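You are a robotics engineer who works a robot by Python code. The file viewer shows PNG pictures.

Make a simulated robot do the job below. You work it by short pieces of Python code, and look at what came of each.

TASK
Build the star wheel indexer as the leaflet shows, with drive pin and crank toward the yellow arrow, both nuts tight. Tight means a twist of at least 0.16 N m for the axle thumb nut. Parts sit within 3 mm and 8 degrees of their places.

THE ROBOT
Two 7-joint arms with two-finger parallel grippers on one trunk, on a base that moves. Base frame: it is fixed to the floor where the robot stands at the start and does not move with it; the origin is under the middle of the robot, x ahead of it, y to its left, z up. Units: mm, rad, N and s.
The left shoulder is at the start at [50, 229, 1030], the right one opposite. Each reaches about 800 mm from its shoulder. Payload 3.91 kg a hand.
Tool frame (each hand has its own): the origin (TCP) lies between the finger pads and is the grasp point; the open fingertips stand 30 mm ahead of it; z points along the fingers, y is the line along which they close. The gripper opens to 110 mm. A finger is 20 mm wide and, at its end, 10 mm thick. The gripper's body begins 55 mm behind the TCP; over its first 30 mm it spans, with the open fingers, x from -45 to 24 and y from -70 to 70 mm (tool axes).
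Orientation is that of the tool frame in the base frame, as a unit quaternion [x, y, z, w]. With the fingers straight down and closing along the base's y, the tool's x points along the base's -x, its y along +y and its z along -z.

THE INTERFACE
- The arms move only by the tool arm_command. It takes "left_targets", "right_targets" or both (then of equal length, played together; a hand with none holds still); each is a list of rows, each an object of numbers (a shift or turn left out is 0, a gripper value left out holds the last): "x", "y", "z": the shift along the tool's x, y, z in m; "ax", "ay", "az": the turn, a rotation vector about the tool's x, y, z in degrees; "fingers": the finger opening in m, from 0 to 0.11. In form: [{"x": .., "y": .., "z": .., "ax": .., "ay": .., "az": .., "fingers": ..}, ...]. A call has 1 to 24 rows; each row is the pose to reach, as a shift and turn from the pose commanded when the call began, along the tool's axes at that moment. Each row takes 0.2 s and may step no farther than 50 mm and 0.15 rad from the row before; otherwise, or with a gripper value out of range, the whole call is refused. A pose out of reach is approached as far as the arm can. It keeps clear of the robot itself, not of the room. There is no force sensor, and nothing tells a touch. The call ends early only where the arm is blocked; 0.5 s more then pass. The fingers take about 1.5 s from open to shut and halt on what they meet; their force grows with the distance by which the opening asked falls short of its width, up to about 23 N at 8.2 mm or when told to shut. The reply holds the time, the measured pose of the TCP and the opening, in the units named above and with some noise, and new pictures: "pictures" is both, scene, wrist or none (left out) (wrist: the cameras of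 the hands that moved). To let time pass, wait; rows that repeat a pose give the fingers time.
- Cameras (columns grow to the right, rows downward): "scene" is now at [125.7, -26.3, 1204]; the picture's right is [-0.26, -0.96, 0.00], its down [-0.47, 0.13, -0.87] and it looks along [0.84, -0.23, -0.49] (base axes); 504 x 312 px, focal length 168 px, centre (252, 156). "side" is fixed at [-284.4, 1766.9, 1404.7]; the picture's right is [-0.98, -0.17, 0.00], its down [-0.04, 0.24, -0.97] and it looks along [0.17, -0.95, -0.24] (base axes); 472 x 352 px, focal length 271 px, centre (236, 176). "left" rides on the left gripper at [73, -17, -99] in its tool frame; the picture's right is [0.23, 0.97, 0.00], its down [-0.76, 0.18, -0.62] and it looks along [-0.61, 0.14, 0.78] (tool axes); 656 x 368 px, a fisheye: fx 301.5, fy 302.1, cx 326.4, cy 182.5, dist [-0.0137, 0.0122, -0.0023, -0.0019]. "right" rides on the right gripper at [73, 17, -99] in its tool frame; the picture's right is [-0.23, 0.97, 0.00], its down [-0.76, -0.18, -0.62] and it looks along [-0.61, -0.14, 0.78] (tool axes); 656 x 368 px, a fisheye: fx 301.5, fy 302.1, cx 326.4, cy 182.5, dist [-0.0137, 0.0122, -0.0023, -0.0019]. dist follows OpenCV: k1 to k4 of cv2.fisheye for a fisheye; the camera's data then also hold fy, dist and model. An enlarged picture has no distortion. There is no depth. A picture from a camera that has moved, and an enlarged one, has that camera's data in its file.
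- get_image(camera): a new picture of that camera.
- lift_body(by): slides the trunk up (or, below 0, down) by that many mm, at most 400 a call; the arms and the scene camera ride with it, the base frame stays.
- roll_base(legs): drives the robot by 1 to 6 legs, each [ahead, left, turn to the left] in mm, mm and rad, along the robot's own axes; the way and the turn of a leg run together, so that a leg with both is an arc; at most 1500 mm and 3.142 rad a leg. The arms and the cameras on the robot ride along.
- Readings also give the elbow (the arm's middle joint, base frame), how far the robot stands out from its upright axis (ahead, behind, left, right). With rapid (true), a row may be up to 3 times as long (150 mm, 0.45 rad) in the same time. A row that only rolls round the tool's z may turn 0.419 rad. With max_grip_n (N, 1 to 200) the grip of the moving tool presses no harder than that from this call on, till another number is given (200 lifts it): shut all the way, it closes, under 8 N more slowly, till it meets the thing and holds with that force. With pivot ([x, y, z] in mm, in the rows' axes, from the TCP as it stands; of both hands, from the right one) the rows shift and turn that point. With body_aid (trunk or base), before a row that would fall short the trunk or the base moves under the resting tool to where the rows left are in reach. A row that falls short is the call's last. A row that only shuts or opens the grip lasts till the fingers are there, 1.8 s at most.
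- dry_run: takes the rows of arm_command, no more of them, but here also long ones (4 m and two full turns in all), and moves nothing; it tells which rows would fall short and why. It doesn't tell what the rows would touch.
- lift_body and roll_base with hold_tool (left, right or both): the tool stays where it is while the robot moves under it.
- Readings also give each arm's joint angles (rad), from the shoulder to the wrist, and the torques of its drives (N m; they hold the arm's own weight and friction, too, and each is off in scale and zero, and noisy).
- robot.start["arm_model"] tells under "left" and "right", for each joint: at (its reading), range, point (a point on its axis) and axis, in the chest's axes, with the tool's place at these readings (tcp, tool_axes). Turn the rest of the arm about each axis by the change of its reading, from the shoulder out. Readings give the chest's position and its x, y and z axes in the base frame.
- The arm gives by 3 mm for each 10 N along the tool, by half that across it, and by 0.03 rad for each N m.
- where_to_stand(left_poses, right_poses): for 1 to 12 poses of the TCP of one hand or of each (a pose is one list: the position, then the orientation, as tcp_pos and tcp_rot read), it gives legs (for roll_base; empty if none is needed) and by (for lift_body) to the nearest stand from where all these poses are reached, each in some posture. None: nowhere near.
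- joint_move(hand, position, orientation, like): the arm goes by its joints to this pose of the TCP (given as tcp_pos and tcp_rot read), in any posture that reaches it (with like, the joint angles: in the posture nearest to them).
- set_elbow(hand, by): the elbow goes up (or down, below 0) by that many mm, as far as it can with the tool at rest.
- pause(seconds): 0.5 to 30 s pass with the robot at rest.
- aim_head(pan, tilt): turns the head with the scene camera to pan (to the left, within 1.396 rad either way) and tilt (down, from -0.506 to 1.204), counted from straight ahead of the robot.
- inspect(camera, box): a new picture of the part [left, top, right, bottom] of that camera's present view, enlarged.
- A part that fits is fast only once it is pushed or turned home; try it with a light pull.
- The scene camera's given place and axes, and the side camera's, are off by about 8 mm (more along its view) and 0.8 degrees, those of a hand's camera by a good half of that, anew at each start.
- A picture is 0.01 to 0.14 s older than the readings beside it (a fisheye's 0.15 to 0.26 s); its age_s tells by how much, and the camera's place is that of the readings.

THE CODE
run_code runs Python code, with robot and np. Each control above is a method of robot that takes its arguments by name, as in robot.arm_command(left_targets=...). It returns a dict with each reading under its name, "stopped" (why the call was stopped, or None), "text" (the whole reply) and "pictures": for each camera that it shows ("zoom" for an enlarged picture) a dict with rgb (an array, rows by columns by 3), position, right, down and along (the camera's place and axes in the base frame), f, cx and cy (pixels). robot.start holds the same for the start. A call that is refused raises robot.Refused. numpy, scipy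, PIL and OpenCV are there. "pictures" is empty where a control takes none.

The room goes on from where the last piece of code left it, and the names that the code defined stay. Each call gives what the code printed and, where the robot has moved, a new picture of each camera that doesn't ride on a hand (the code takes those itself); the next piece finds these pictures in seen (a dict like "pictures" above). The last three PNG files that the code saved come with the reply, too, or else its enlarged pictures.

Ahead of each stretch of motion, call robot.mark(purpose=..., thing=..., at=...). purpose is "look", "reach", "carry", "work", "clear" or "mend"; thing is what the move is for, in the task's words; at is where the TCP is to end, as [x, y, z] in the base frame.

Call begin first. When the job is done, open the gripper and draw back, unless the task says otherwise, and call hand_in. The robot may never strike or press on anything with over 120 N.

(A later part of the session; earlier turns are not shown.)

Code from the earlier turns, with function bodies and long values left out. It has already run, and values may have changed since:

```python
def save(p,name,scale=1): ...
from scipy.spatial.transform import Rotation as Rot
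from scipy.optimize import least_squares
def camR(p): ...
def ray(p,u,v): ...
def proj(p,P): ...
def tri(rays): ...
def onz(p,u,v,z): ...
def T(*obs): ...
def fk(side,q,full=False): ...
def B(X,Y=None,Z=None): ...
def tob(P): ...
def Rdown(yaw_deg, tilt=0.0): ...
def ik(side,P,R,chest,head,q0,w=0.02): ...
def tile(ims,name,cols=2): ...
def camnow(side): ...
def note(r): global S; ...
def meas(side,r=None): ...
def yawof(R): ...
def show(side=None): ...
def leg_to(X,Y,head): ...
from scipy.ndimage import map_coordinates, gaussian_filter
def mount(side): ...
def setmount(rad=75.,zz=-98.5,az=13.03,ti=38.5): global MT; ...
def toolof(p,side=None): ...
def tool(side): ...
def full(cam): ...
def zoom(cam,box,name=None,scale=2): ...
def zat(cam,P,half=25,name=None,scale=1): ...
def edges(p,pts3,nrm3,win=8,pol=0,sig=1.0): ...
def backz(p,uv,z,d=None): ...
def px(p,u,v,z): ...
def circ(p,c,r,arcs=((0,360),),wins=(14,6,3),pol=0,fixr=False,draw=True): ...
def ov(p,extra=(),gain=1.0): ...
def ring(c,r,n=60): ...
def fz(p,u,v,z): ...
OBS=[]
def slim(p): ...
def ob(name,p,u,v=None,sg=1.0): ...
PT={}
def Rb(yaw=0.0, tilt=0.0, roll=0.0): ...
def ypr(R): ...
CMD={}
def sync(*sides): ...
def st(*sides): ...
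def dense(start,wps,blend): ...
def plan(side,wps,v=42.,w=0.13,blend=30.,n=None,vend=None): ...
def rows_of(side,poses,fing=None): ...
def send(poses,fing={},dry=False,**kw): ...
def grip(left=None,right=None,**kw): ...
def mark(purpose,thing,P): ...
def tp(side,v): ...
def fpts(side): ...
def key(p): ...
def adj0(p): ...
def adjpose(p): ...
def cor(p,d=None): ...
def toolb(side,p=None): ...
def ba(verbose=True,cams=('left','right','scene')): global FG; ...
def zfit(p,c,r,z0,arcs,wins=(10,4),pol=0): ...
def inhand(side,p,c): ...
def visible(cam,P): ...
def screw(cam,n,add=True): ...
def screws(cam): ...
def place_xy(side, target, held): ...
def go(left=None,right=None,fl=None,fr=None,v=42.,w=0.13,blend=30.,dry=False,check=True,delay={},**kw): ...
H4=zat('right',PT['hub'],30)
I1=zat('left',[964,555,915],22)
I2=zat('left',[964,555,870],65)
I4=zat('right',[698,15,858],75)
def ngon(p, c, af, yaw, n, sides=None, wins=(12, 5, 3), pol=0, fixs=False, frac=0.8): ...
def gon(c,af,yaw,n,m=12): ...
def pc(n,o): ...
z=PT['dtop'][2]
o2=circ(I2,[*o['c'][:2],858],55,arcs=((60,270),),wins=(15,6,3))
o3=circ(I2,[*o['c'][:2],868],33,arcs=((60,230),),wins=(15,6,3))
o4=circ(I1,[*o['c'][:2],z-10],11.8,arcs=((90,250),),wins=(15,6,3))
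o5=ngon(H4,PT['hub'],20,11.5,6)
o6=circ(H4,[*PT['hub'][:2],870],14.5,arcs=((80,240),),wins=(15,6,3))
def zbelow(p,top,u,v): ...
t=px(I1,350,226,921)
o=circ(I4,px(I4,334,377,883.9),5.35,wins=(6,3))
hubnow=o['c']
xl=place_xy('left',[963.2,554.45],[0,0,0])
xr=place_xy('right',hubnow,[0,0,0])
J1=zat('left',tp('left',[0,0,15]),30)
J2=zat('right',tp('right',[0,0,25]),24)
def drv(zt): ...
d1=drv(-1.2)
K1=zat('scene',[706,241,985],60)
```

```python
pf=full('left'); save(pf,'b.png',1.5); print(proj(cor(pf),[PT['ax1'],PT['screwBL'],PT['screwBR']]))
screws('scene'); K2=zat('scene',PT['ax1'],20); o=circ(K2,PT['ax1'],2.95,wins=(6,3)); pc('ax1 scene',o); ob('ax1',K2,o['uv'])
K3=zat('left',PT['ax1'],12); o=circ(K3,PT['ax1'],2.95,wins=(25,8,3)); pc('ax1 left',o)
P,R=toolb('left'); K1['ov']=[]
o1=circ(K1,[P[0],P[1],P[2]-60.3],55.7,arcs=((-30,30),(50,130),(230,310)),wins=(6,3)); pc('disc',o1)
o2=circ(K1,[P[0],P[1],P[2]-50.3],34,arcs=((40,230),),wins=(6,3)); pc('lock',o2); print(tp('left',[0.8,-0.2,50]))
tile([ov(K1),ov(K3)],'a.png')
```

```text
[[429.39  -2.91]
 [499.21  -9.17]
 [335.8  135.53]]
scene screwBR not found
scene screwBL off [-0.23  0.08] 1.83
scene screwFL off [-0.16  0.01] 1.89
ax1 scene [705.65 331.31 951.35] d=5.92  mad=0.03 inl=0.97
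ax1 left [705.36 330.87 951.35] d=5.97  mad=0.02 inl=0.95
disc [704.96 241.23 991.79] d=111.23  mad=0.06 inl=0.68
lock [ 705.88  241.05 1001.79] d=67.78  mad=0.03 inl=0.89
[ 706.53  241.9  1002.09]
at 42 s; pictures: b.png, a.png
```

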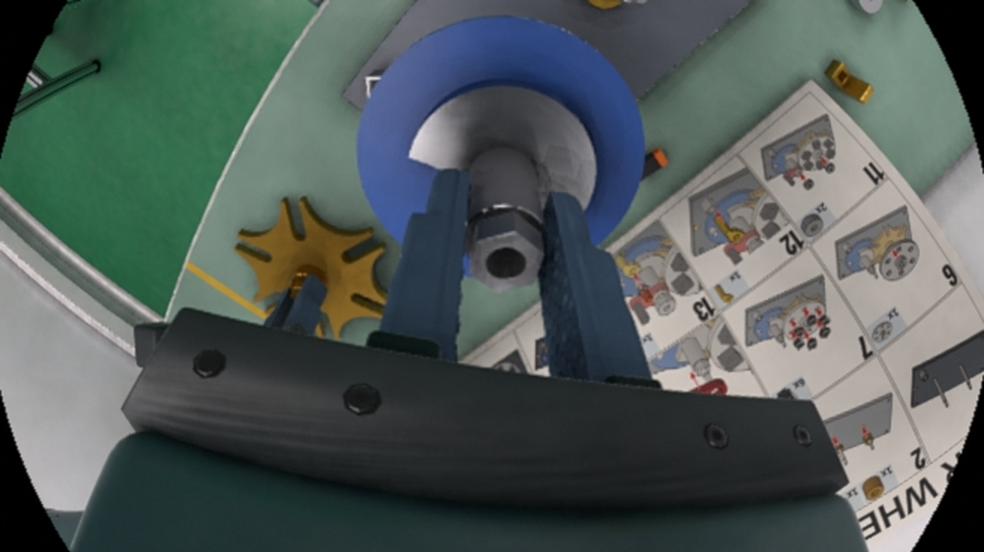

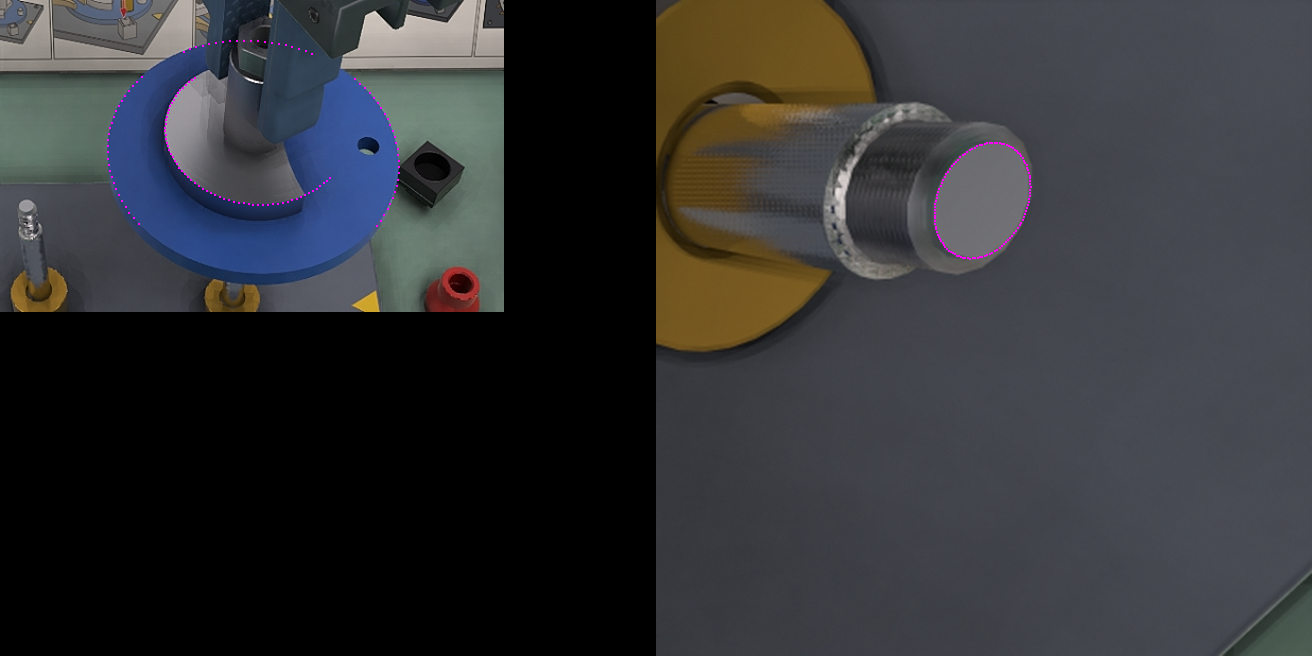

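```python
ob('ax1',K3,o['uv']); ob('lockA',K1,o2['uv'],sg=0.7)
ob('lockA',d1[1],proj(cor(d1[1]),tp('left',d1[3]))[0])
K4=zat('left',PT['lfBL'],15); K5=zat('left',PT['nut1'],18) if visible('left',PT['nut1']) else K4; K6=zat('left',PT['lfBR'],15); K7=zat('scene',[706,241,872],20)
allp=np.array(list(PT.values()))
o7=circ(K7,[706.5,241.2,872.2],12.8,arcs=((100,260),),wins=(6,3)); pc('short bush top',o7)
ba(['lockA','ax1','ax2']); st('left'); print(tp('left',d1[3]))
tile([ov(K4,[allp]),ov(K6,[allp]),ov(K7)],'a.png',3)
```

```text
short bush top [705.98 241.43 872.2 ] d=25.75  mad=0.05 inl=0.96
left [-3.68  0.14  3.56  2.61 -5.61 -3.06] +- [0.23 0.29 0.42 1.87 1.34 0.86]
right [-0.9   5.41  3.33  5.8  -3.71  2.28] +- [0.25 0.26 0.42 1.58 1.39 0.89]
scene [ 8.79 -2.84 -2.18  8.1   8.75 -7.53] +- [0.87 1.14 0.73 2.16 1.54 1.24]
finger [ 9.8   1.03 30.  ] rms 0.38 finger res 1.2 adj rms [0.77 0.89 0.63 0.42 0.38 0.32]
  ax1 [705.78 331.23 951.39] +- [0.3  0.25 0.5 ] [0.2, 0.5, 0.2, 0.3, 0.4, 0.2]
  ax2 [706.68 241.25 968.22] +- [0.41 0.39 0.67] [0.8, 0.3, 0.2]
  lockA [708.13 240.77 998.8 ] +- [0.63 0.44 1.21] [0.6, 0.5]
left [ 707.5   241.39 1052.35] [-60.34  -0.15  -0.01] cmd-act [-1.   -0.39  0.65] w 23.9 q [1.742, 0.141, -1.539, 1.752, 1.751, -1.597, 0.578] tq [13.09, 3.03, 8.09, -1.48, 0.02, 0.03, 0.17]
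[ 706.93  241.98 1002.05]
at 42 s; pictures: a.png
```

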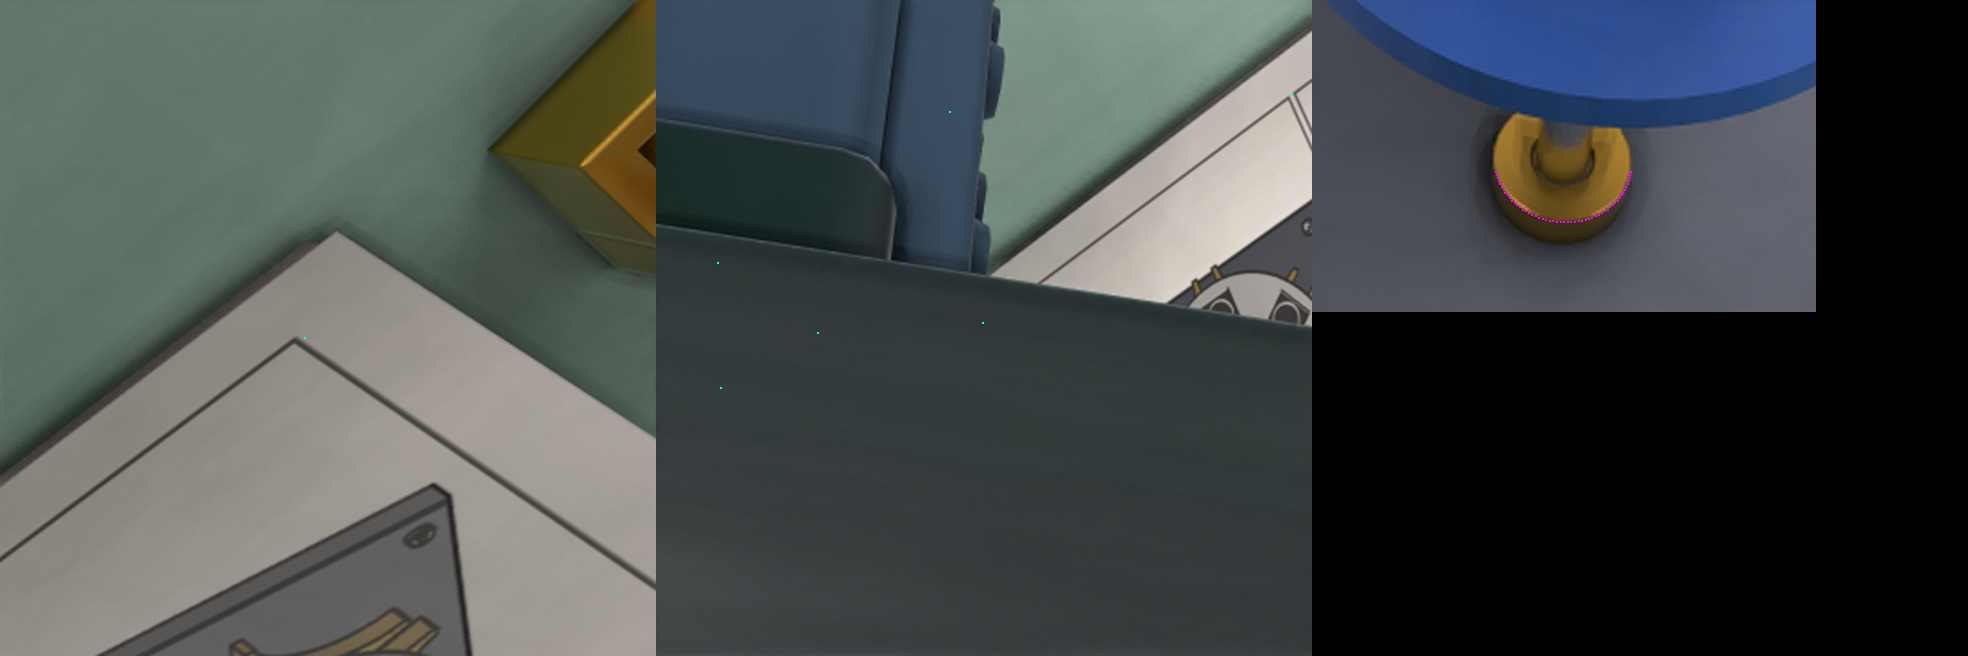

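```python
OBS[:]=[o for o in OBS if o[0]!='lockA']; PT.pop('lockA')
ob('lfBL',K4,295,340); ob('lfB4',K6,633,98,1.5)
ba(['ax1','ax2','lfBL','lfB4']); st('left'); print(tp('left',d1[3]))
K8=zat('scene',[706,241,992],45); P,R=toolb('left')
for z in (990.8,991.8):
    o1=circ(K8,[706.5,241.5,z],55.7,arcs=((30,330),),wins=(8,4,2)); pc('disc',o1)
o2=circ(K8,[706.5,241.5,1001.8],34,arcs=((60,220),),wins=(6,3)); pc('lock',o2)
o3=circ(K8,[706.7,196.8,991.8],3.4,wins=(8,3)); pc('pin hole',o3)
p2=d1[1]; p2['ov']=[]; o4=circ(p2,[P[0],P[1],992],55.7,arcs=((-10,220),),wins=(10,4,2),pol=[0.3,0.3,-0.6]); pc('disc left cam',o4)
save({'rgb':ov(K8)},'a.png',2)
```

```text
left [-3.73  0.3   3.62  3.76 -5.29 -2.75] +- [0.2  0.27 0.41 1.66 1.15 0.75]
right [-0.91  5.44  3.34  5.98 -3.65  2.23] +- [0.25 0.26 0.42 1.56 1.39 0.86]
scene [ 8.63 -3.51 -2.31  6.88  9.01 -7.66] +- [0.85 1.07 0.73 2.03 1.5  1.23]
finger [ 9.8   1.02 30.  ] rms 0.38 finger res 1.2 adj rms [0.79 0.87 0.65 0.47 0.4  0.33]
  ax1 [705.84 331.31 951.43] +- [0.28 0.24 0.5 ] [0.2, 0.6, 0.2, 0.2, 0.1, 0.2]
  ax2 [706.68 241.28 968.23] +- [0.41 0.39 0.67] [0.6, 0.3, 0.2]
  lfB4 [866.37  92.23 862.18] +- [0.6  0.33 0.92] [0.1, 0.5, 0.4]
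  lfBL [864.94 413.77 862.  ] +- [0.39 0.31 0.57] [0.7, 0.5, 0.4, 0.4, 0.2]
left [ 707.55  241.4  1052.21] [-60.36  -0.17   0.01] cmd-act [-1.05 -0.4   0.79] w 23.9 q [1.742, 0.141, -1.539, 1.752, 1.751, -1.597, 0.578] tq [13.09, 3.03, 8.09, -1.48, 0.02, 0.03, 0.17]
[ 706.99  242.   1001.91]
disc [706.11 241.   990.8 ] d=111.58  mad=0.06 inl=0.75
disc [705.36 241.13 991.8 ] d=111.24  mad=0.06 inl=0.75
lock [ 706.25  240.97 1001.8 ] d=67.83  mad=0.02 inl=0.93
pin hole [705.61 196.38 991.8 ] d=8.40  mad=0.02 inl=0.89
disc left cam [706.48 242.43 992.  ] d=111.03  mad=0.03 inl=0.91
at 42 s; pictures: a.png
```

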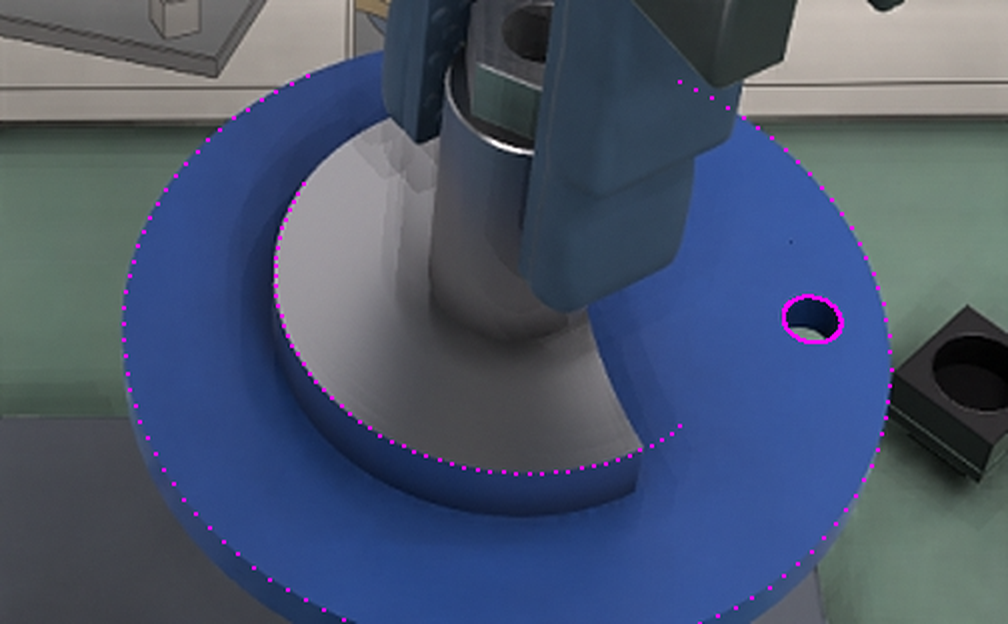

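```python
xy=CMD['left'][0][:2]+[-0.4,-0.1]; Rr=Rb(-60.85,0.15,0)
go(left=[([*xy,1045],Rr),([*xy,1022],None)],v=12,blend=3); st('left'); d2=drv(-1.2)
ok=abs(toolb('left')[0][2]-1021.3)<2 and abs(d2[2][0]-1.1)<0.6
if ok:
    go(left=[([*xy,943],None)],v=16); st('left'); d2=drv(-1.2)
K1=zat('scene',[706,241,885],60); tile([ov(d2[0]),ov(d2[1]),K1],'a.png',3)
```

```text
left [ 705.42  241.4  1021.53] [-60.91  -0.14  -0.07] cmd-act [ 0.68 -0.5   0.47] w 23.9 q [1.691, 0.143, -1.581, 1.775, 1.691, -1.555, 0.583] tq [13.09, 1.58, 7.64, -1.65, 0.06, -0.06, 0.13]
top [ 1.05 -0.24 -1.2 ] 10.64 hex yaw rel -29.09 abs -90.0 lock [ 0.68 -0.2  50.3 ] 67.94
STOPPED stopped in row 5 (left hand): the arm was blocked; the commanded pose is now the measured one
clock: 45.2
left_tcp_pos: [745.6, 36.5, 1012.9]
left_tcp_rot: [0.62, 0.784, 0.004, 0.008]
left_width: 23.9
left_joint angles: [1.696, 0.133, -1.6, 1.772, 1.674, -1.538, 0.588]
left_joint torques: [12.62, 2.57, 7.91, -1.67, -0.4, 0.43, 0.18]
left_elbow: [828.1, 325.8, 1212.5]
right_tcp_pos: [674.1, -176.4, 905.0]
right_tcp_rot: [0.292, 0.956, 0.0, 0.001]
right_width: 19.9
right_joint angles: [1.532, 1.194, -1.817, 2.183, 1.395, -1.349, 1.314]
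right_joint torques: [7.15, 0.3, 5.75, -0.87, -1.0, 0.08, -0.17]
right_elbow: [441.1, -352.2, 1164.2]
left joints allow a turn about the tool's z of: [3.491, -2.443]
trunk travel left (down, up): [-399.0, 104.0]
robot x, y, heading: [412.9, 187.5, -0.295]
stands out: [421.0, 295.0, 299.0, 574.0]
chest position: [413.8, 188.2, 1174.2]
chest axes: [[0.9577, -0.2878, 0.0007], [0.2878, 0.9577, -0.0007], [-0.0005, 0.0008, 1.0]]
head pan, tilt: [-0.002, 0.901]
stopped in row 5 (left hand): the arm was blocked; the commanded pose is now the measured one
left [ 706.89  239.01 1013.07] [-60.84   0.5    0.94] cmd-act [ -0.79   1.89 -70.07] w 23.9 q [1.696, 0.133, -1.6, 1.772, 1.674, -1.538, 0.588] tq [12.62, 2.57, 7.91, -1.67, -0.4, 0.43, 0.18]
top [ 0.66 -0.25 -1.21] 11.73 hex yaw rel -27.88 abs -88.72 lock [-0.37  0.64 50.32] 70.97
at 45 s; pictures: scene, side, a.png
```

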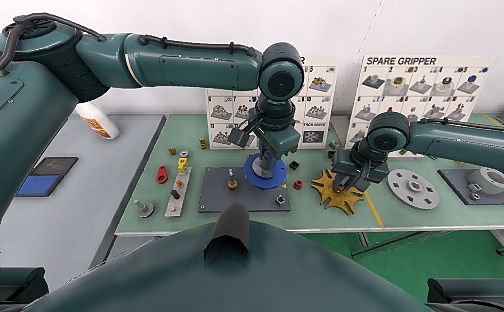

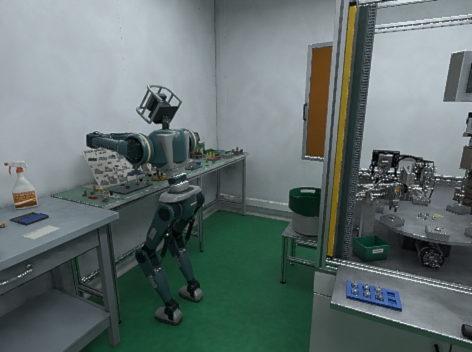

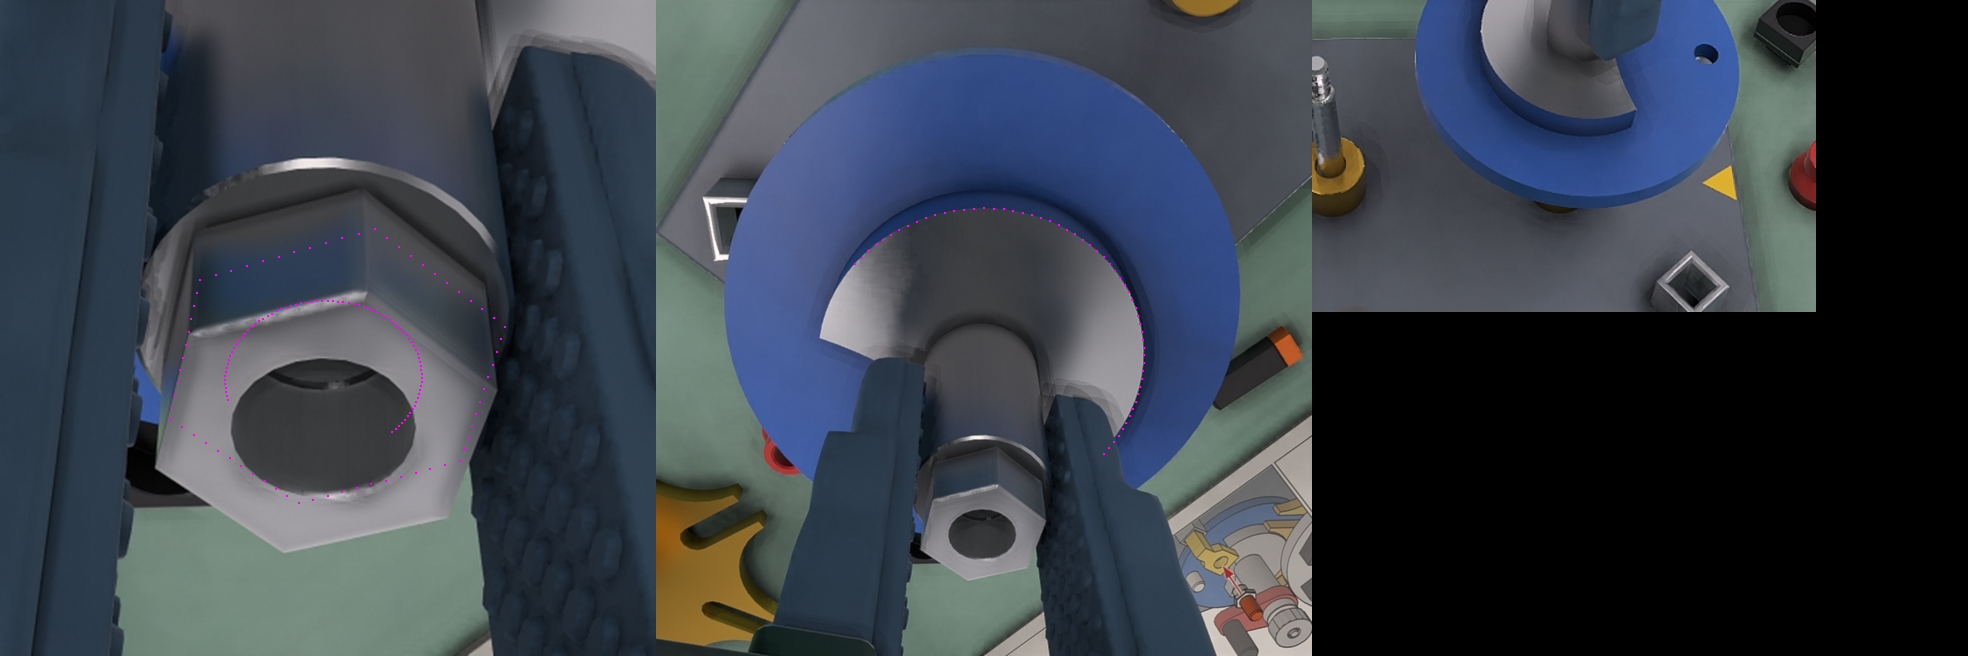

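```python
_send=send
def send(poses,fing={},dry=False,**kw):
    r=_send(poses,fing,dry,**kw)
    if r and r['stopped']: sync(*poses.keys())
    return r
sync(); 
def solvez(p,c,dtrue,arcs,wins=(15,6,3),pol=0):
    o=circ(p,c,dtrue/2,arcs,wins,pol,draw=False); cam=cor(p)['position']; k=dtrue/(2*o['r']); c2=cam+(o['c']-cam)*k
    o=circ(p,c2,dtrue/2,arcs,(3,),pol); return o
def drv2():
    P,R=toolb('left'); a0=ypr(R)[0]; p1=zat('left',tp('left',[0,0,0]),20); p2=zat('left',tp('left',[0,0,50]),62)
    o=circ(p1,tp('left',[1,-.2,ZT]),5.3,arcs=((60+a0,300+a0),),wins=(20,8,4)); h=ngon(p1,o['c'],17.75,-29.1+a0,6,sides=(0,1,5,3,4))
    o2=circ(p2,tp('left',[1,-.2,ZT+51.5]),34,arcs=((70+a0,240+a0),),wins=(15,6,3))
    print('top',inhand('left',p1,o['c']),round(2*o['r'],2),'hex abs',round(h['yaw'],2),'lock',inhand('left',p2,o2['c']),round(2*o2['r'],2),'world top',o['c'],'lock',o2['c'])
    ks=zat('scene',o2['c']-[0,0,10],50); screws('scene')
    o3=circ(ks,o2['c'],34,arcs=((60,220),),wins=(8,4,2)); pc('scene lock',o3); o4=circ(ks,o2['c']-[0,0,11],55.7,arcs=((30,330),),wins=(8,4,2)); pc('scene disc',o4)
    k2=zat('scene',PT['ax1'],20); o=circ(k2,PT['ax1'],2.95,wins=(6,3)); print('scene ax1 off',o['c']-PT['ax1'])
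    tile([ov(p1),ov(p2),ov(ks)],'a.png',3)
ZT=-7.5; drv2(); st()
```

```text
top [ 1.72 -0.69 -7.51] 10.44 hex abs -91.06 lock [ 2.66 -0.27 43.98] 67.92 world top [ 705.31  240.18 1020.56] lock [706.18 241.22 969.06]
scene screwBR not found
scene screwBL off [0.04 0.17] 1.85
scene screwFL off [0.03 0.11] 1.93
scene lock [706.64 239.41 969.06] d=69.46  mad=0.04 inl=0.91
scene disc [706.78 240.72 958.06] d=112.02  mad=0.19 inl=0.29
scene ax1 off [0.03 0.09 0.  ]
left [ 706.89  239.01 1013.07] [-60.84   0.5    0.94] cmd-act [0. 0. 0.] w 23.9 q [1.696, 0.133, -1.6, 1.772, 1.674, -1.538, 0.588] tq [12.62, 2.57, 7.91, -1.67, -0.4, 0.43, 0.18]
right [696.56  14.72 904.25] [-18.18   0.13   0.01] cmd-act [0. 0. 0.] w 19.9 q [1.532, 1.194, -1.817, 2.183, 1.395, -1.349, 1.314] tq [7.15, 0.3, 5.75, -0.87, -1.0, 0.08, -0.17]
at 45 s; pictures: a.png
```

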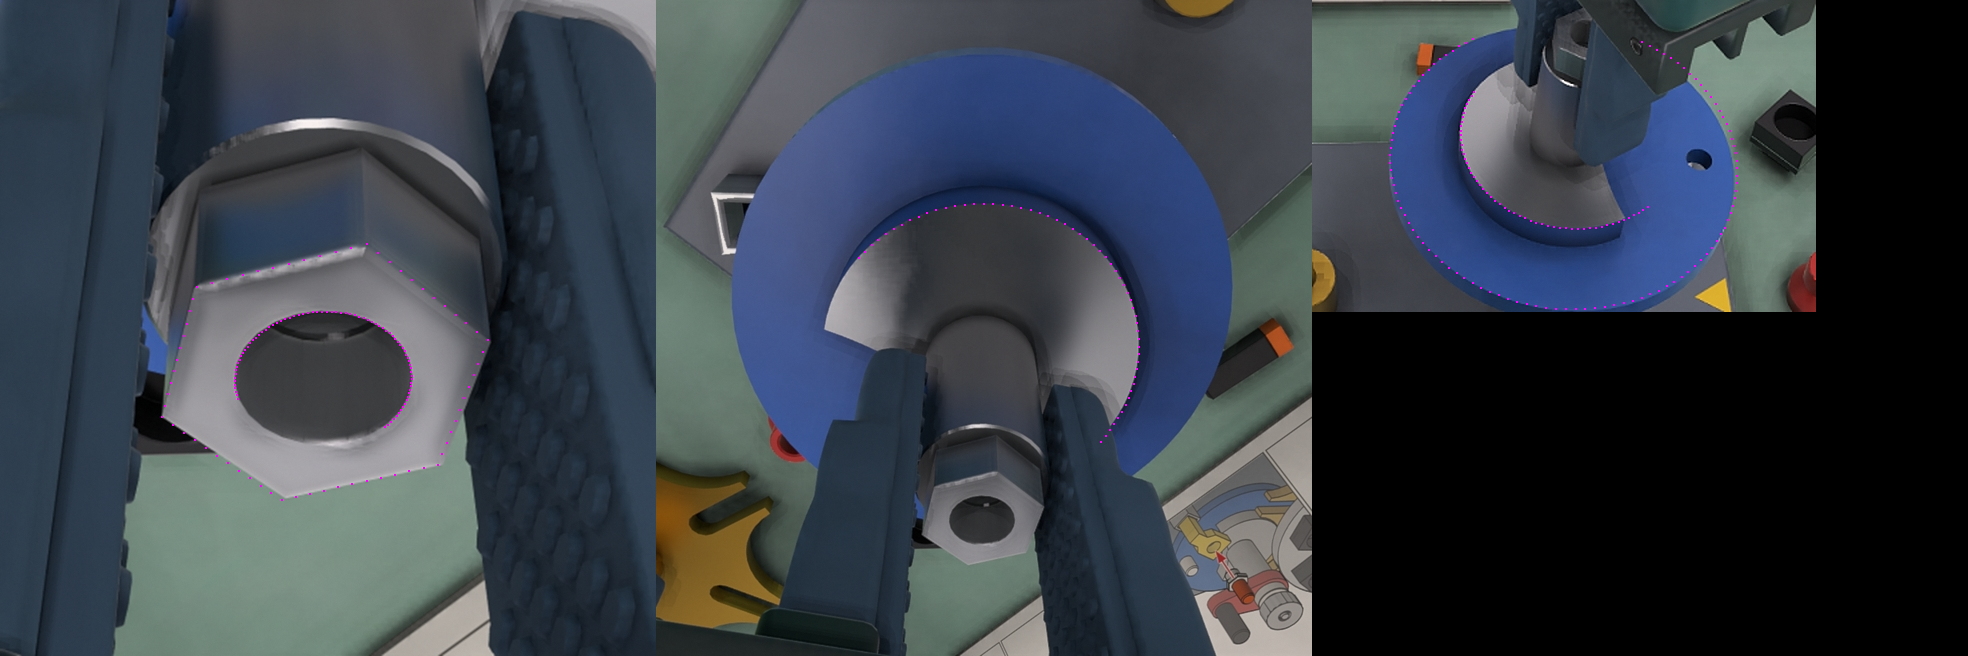

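```python
def m_circ(r,z,a0=0,a1=360,c=(0,0),step=4.):
    a=np.radians(np.arange(a0,a1,step)); return np.c_[c[0]+r*np.cos(a),c[1]+r*np.sin(a),z+0*a],np.c_[-np.sin(a),np.cos(a),0*a]
def m_line(A,Bp,n=12,frac=0.85):
    A=np.array(A,float);Bp=np.array(Bp,float); t=0.5+np.linspace(-frac,frac,n)/2; d=(Bp-A)/np.linalg.norm(Bp-A); return A+(Bp-A)*t[:,None],np.tile(d,(n,1))
def m_gon(af,z,n,sides=None,yaw=0,c=(0,0),m=12):
    out=[]
    for k in (range(n) if sides is None else sides):
        a=np.radians(yaw+k*360/n); N=np.array([np.cos(a),np.sin(a),0]); Tn=np.array([-np.sin(a),np.cos(a),0])*np.tan(np.pi/n); o=np.array([c[0],c[1],z])
        out.append(m_line(o+af/2*(N-Tn),o+af/2*(N+Tn),m))
    return cat(*out)
def cat(*ms): return np.concatenate([m[0] for m in ms]),np.concatenate([m[1] for m in ms])
def pR(x): return Rot.from_rotvec([x[3],x[4],0],degrees=True).as_matrix()@Rot.from_euler('z',x[5],degrees=True).as_matrix()
def search(p,uv,n,win,sig=1.):
    if 'sm' not in p: p['sm']=gaussian_filter(np.asarray(p['rgb'],np.float32),(sig,sig,0))
    im=p['sm']; s=np.arange(-win-1,win+1.01,0.25); xs=uv[:,0,None]+n[:,0,None]*s-0.5; ys=uv[:,1,None]+n[:,1,None]*s-0.5
    pr=np.stack([map_coordinates(im[...,c],[ys,xs],order=1,mode='nearest') for c in range(3)],-1)
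    m=np.linalg.norm(pr[:,8:]-pr[:,:-8],axis=2); sm=s[4:-4]; m=m*np.exp(-0.5*(sm/(1.2*win))**2)
    k=m.argmax(1); mx=m.max(1); w=np.maximum(m-0.7*mx[:,None],0)*(abs(sm[None]-sm[k][:,None])<2.1); off=(w*sm).sum(1)/(w.sum(1)+1e-9); H,W=im.shape[:2]
    ok=(mx>4)&(k>0)&(k<len(sm)-1)&(uv[:,0]>3)&(uv[:,0]<W-3)&(uv[:,1]>3)&(uv[:,1]<H-3)
    return uv+n*off[:,None],ok
def fit6(items,x0,sig=(5,5,5,3,3,5),wins=(10,5,3),show=True):
    x0=np.array(x0,float); x=x0.copy(); qs=[cor(p) for p,_ in items]
    for w in wins:
        M=[]
        for q,(p,(P,Tn)) in zip(qs,items):
            R=pR(x); W=P@R.T+x[:3]; uv=proj(q,W); t=proj(q,W+0.05*Tn@R.T)-uv; t/=np.linalg.norm(t,axis=1)[:,None]; n=np.c_[t[:,1],-t[:,0]]
            e,ok=search(p,uv,n,w if p['cam']!='scene' else max(2,w*0.6)); M.append((q,P[ok],e[ok],n[ok]))
        def f(x):
            R=pR(x); return np.concatenate([((proj(q,P@R.T+x[:3])-e)*n).sum(1) for q,P,e,n in M]+[2*(x-x0)/sig])
        s=least_squares(f,x,loss='cauchy',f_scale=max(0.7,w/5)); x=s.x
    r=f(x)[:-6]; i=0; out=[]
    for (p,(P,_)),m in zip(items,M):
        k=len(m[1]); out.append('%.2f/%.2f'%(np.median(abs(r[i:i+k])),(abs(r[i:i+k])<1.2).sum()/len(P))); i+=k; p.setdefault('ov',[]).append(P@pR(x).T+x[:3])
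    if show: print('pose',x,out)
    return x
def drv3(x0):
    P,R=toolb('left'); p1=zat('left',tp('left',[0,0,0]),20); p2=zat('left',tp('left',[0,0,50]),62); ks=zat('scene',np.array(x0[:3])+[0,0,8],55)
    x=fit6([(p1,cat(m_circ(5.3,70.5,90,330),m_gon(17.75,70.5,6,(0,1,5,3,4)))),(p2,cat(m_circ(34,19,100,270),m_circ(55.8,8,80,310))),(ks,cat(m_circ(34,19,150,300),m_circ(55.8,8,150,390),m_circ(4.2,8,c=(45,0),step=15)))],x0)
    tile([ov(p1),ov(p2),ov(ks)],'a.png',3); print('bottom in hand',(x[:3]-P)@R,'top',x[:3]+pR(x)@[0,0,70.5]); return x
x=drv3([706.6,241.3,949.5,0,0,-90])
```

```text
pose [706.31 241.6  948.85   0.87   0.13 -91.  ] ['0.35/0.36', '0.82/0.63', '0.55/0.57']
bottom in hand [ 3.11 -0.31 64.2 ] top [ 706.46  240.53 1019.34]
at 45 s; pictures: a.png
```

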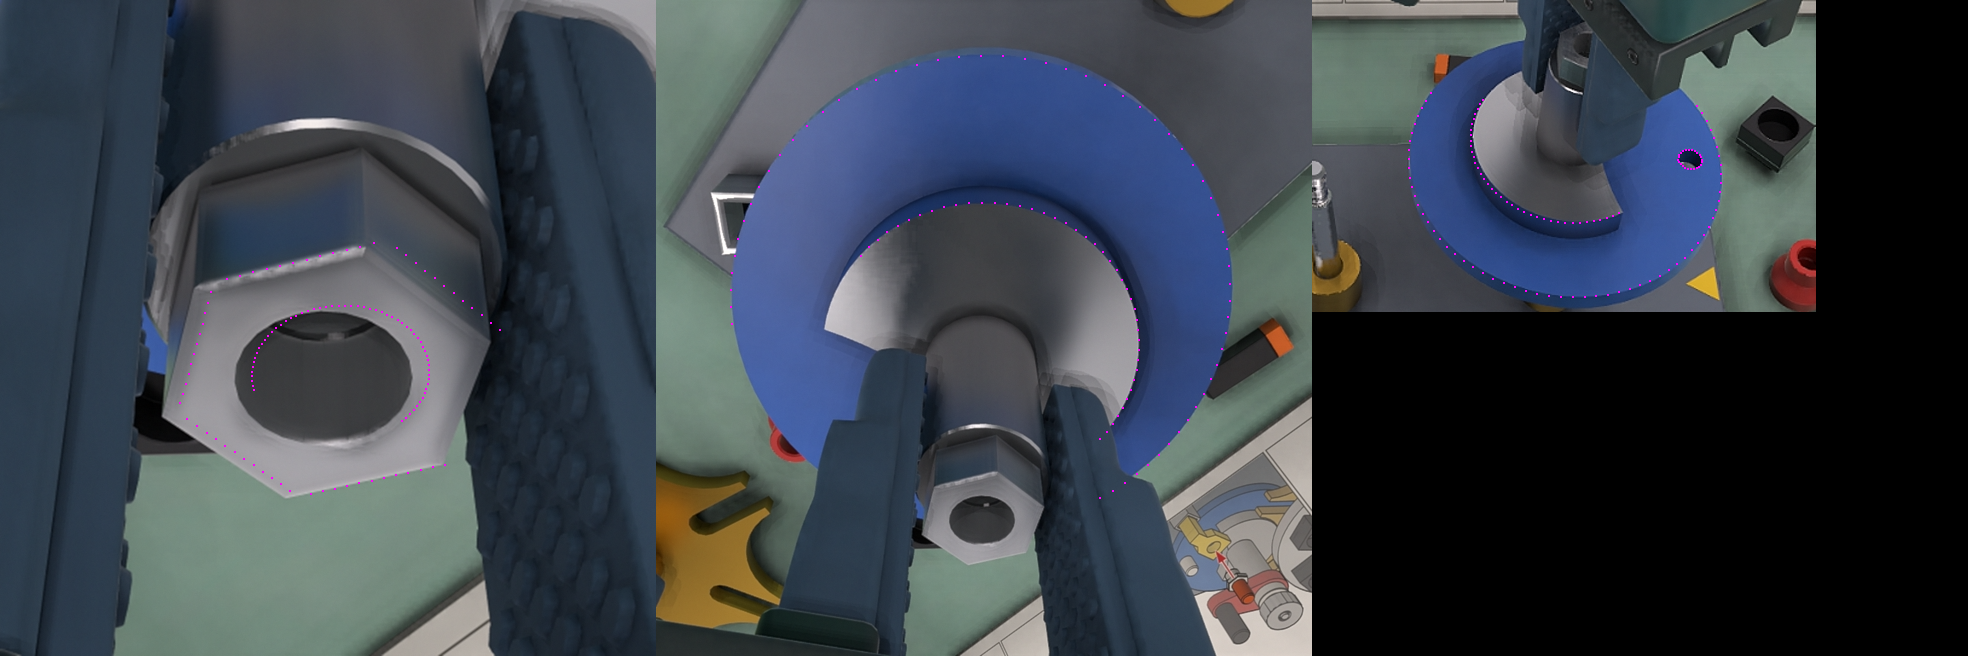

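```python
x=drv3([706.5,241.6,948.6,1.9,-0.3,-90.5]); x=drv3(x)
```

```text
pose [706.32 241.85 948.71   1.92  -0.2  -90.04] ['0.28/0.88', '0.51/0.88', '0.99/0.53']
bottom in hand [ 3.32 -0.18 64.34] top [ 706.08  239.49 1019.17]
pose [706.32 241.85 948.71   1.92  -0.2  -90.03] ['0.28/0.88', '0.52/0.89', '0.97/0.53']
bottom in hand [ 3.33 -0.18 64.34] top [ 706.07  239.49 1019.17]
at 45 s; pictures: a.png
```

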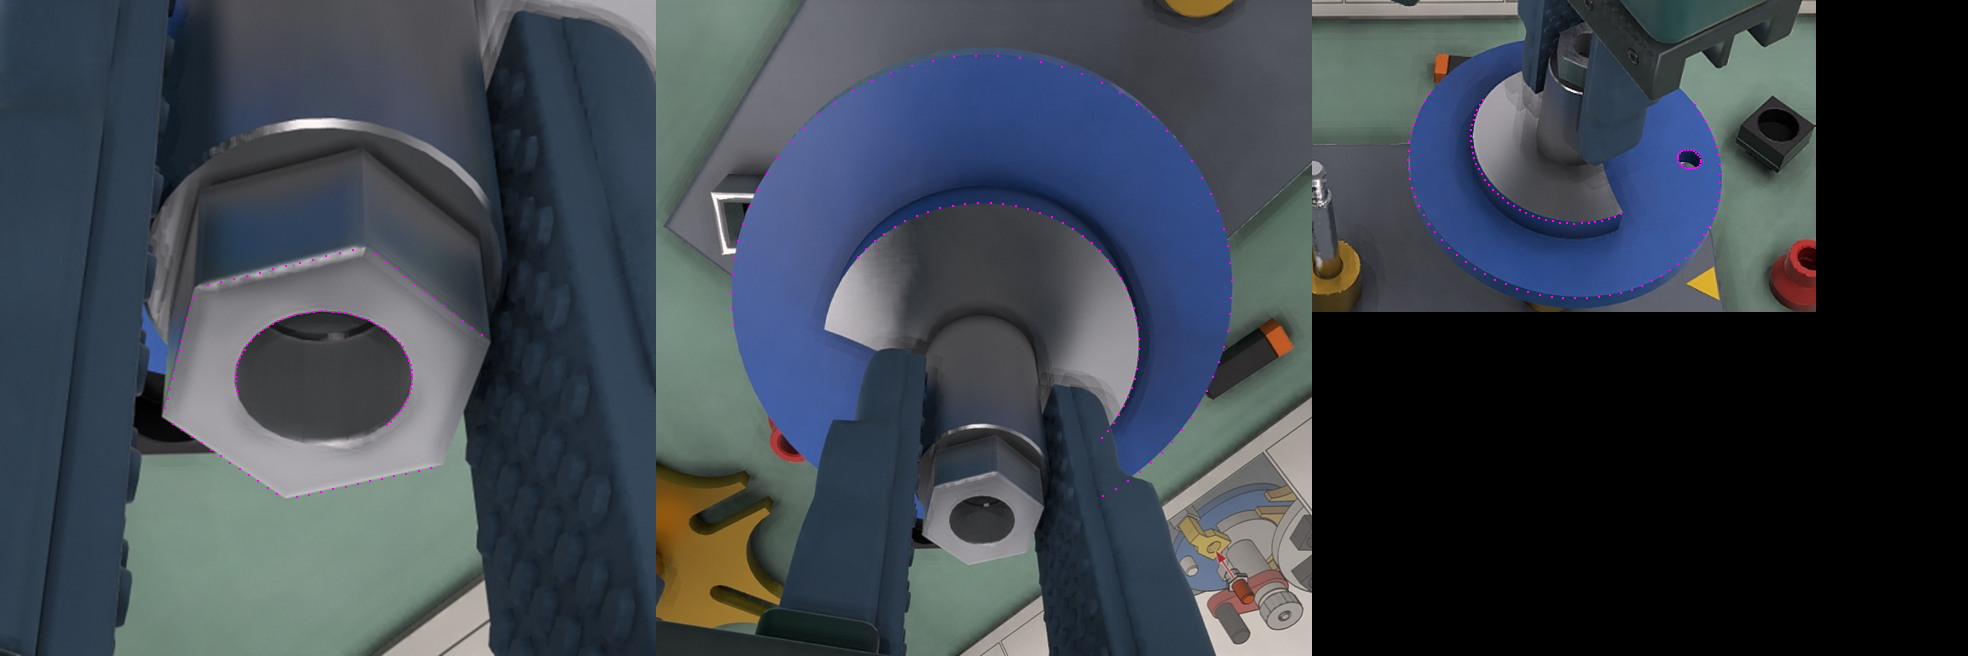

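```python
def aligned(side,x,tgt):
    Rd=pR(tgt)@pR(x).T; P,R=CMD[side]; return np.array(tgt[:3],float)+Rd@(P-np.array(x[:3])),Rd@R
mark('mend','driver disc',[706.5,241,1014])
w=aligned('left',x,[706.65,241.25,949.8,0,0,-89.8]); print(w[0],ypr(w[1]))
go(left=[w],v=3,w=0.02); st('left'); x=drv3([706.6,241.3,949.8,0,0,-89.8]); x=drv3(x); screws('scene');
```

```text
[ 707.45  240.57 1014.22] [-60.58   2.08  -0.17]
left [ 708.76  239.97 1015.2 ] [-60.84   1.95  -0.52] cmd-act [-1.31  0.6  -0.98] w 23.9 q [1.686, 0.161, -1.588, 1.787, 1.67, -1.515, 0.579] tq [11.7, 1.13, 6.87, -2.12, -0.34, 0.5, 0.11]
pose [707.56 240.5  951.16  -0.71  -1.07 -91.44] ['0.89/0.17', '0.52/0.59', '0.82/0.63']
bottom in hand [ 3.23 -0.21 63.98] top [ 706.24  241.37 1021.64]
pose [707.43 240.58 950.69   0.04  -0.12 -90.57] ['0.87/0.20', '0.92/0.63', '0.47/0.98']
bottom in hand [ 3.37 -0.28 64.44] top [ 707.28  240.52 1021.19]
scene screwBR not found
scene screwBL off [-0.08  0.12] 1.93
scene screwFL off [-0.05  0.09] 1.9
at 47 s; pictures: scene, side, a.png
```

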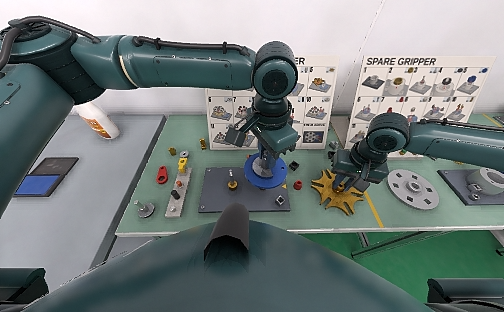

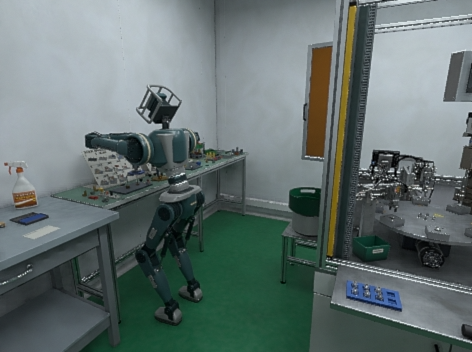

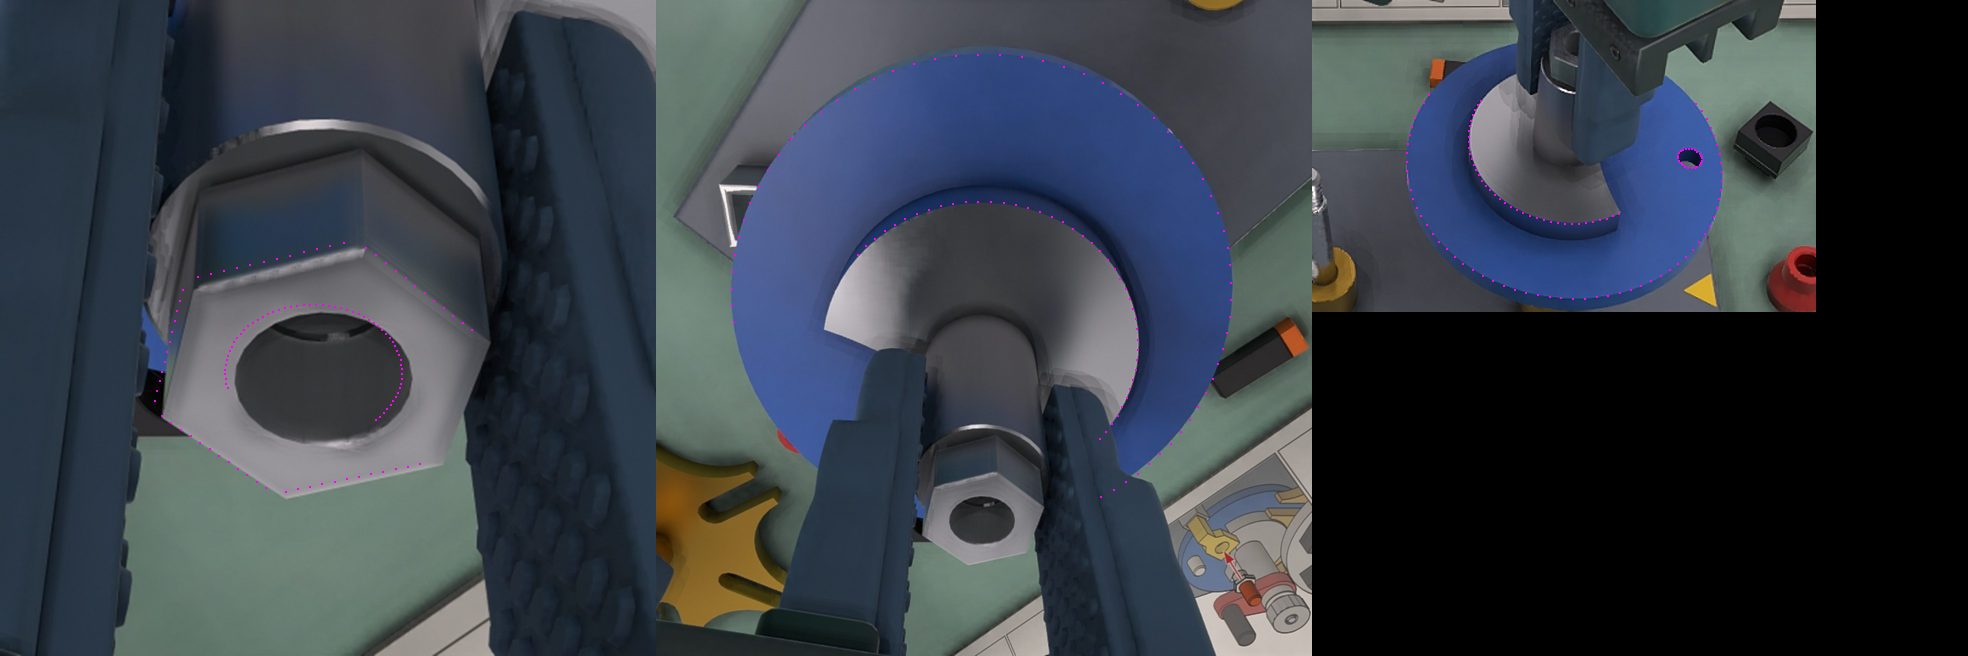

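```python
def compose(side,h): # in-hand (P,R) -> x
    P,R=toolb(side); Rw=R@h[1]; zv=Rw[:,2]; rv=np.cross([0,0,1],zv); rv=np.degrees(np.arcsin(np.linalg.norm(rv)))*rv/(np.linalg.norm(rv)+1e-12)
    Rz=Rot.from_rotvec(rv,degrees=True).as_matrix().T@Rw; return np.r_[P+R@h[0],rv[:2],np.degrees(np.arctan2(Rz[1,0],Rz[0,0]))]
def tohand(side,x):
    P,R=toolb(side); return (np.array(x[:3])-P)@R,R.T@pR(x)
def drv4():
    global HD
    x0=compose('left',HD); p1=zat('left',tp('left',[0,0,0]),20); p2=zat('left',tp('left',[0,0,50]),62); ks=zat('scene',np.array(x0[:3])+[0,0,8],55)
    x=fit6([(p1,cat(m_circ(5.3,70.5,90,330),m_gon(17.75,70.5,6,(0,1,5,3,4)))),(p2,cat(m_circ(34,19,100,270),m_circ(55.8,8,80,310)))],x0,wins=(20,10,5,3)); HD=tohand('left',x); print(' in hand',HD[0])
    xs=fit6([(ks,cat(m_circ(34,19,150,300),m_circ(55.8,8,150,390),m_circ(4.2,8,c=(45,0),step=15)))],x,sig=(3,3,0.05,0.02,0.02,2))
    tile([ov(p1),ov(p2),ov(ks)],'a.png',3); return x,xs
HD=tohand('left',[707.9,240.6,950.7,0,-0.1,-90.3])
go(left=[(CMD['left'][0]+[-1.35,1.15,0],None)],v=3); st('left'); x,xs=drv4()
```

```text
left [ 708.25  240.83 1013.94] [-60.81   2.08  -0.55] cmd-act [-2.15  0.89  0.27] w 23.9 q [1.682, 0.166, -1.588, 1.794, 1.669, -1.511, 0.579] tq [12.58, 2.07, 7.59, -1.62, -0.14, -0.07, 0.13]
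pose [706.89 241.59 949.51   0.11   0.54 -89.77] ['0.23/0.88', '0.31/0.85']
 in hand [ 3.66 -0.2  64.35]
pose [706.37 241.5  949.5    0.11   0.54 -90.27] ['0.26/0.98']
at 48 s; pictures: scene, side, a.png
```

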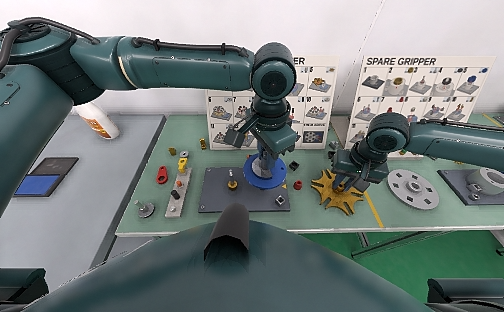

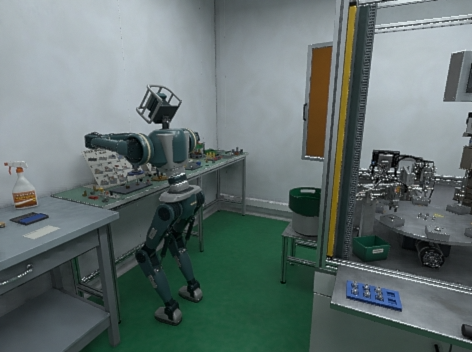

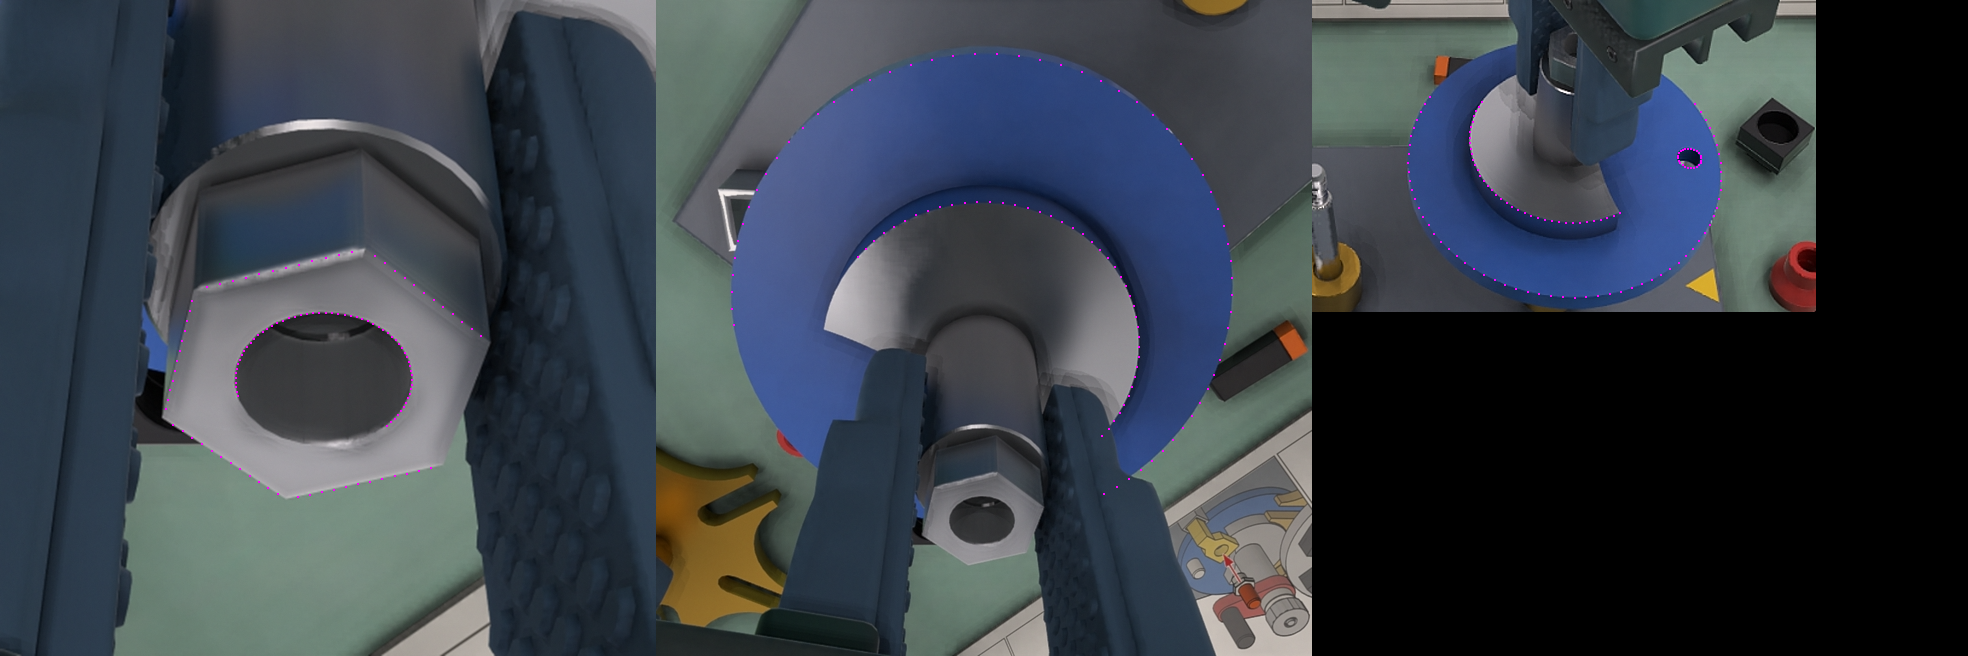

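```python
mark('carry','driver disc',[707,241,937])
w=aligned('left',[706.6,241.5,949.5,0.1,0.4,-90],[706.6,241.35,943.5,0,0,-89.8])
go(left=[w],v=4); st('left'); x,xs=drv4()
```

```text
left [ 707.44  240.91 1008.62] [-60.35   2.24  -0.3 ] cmd-act [-1.79  0.78 -0.41] w 23.9 q [1.676, 0.164, -1.599, 1.801, 1.651, -1.503, 0.595] tq [12.49, 2.41, 7.54, -1.45, -0.28, 0.15, 0.18]
pose [706.41 241.63 944.18   0.08   0.24 -89.23] ['0.22/0.90', '0.35/0.88']
 in hand [ 3.65 -0.2  64.35]
pose [706.51 241.16 944.17   0.08   0.24 -89.79] ['0.23/0.99']
at 49 s; pictures: scene, side, a.png
```

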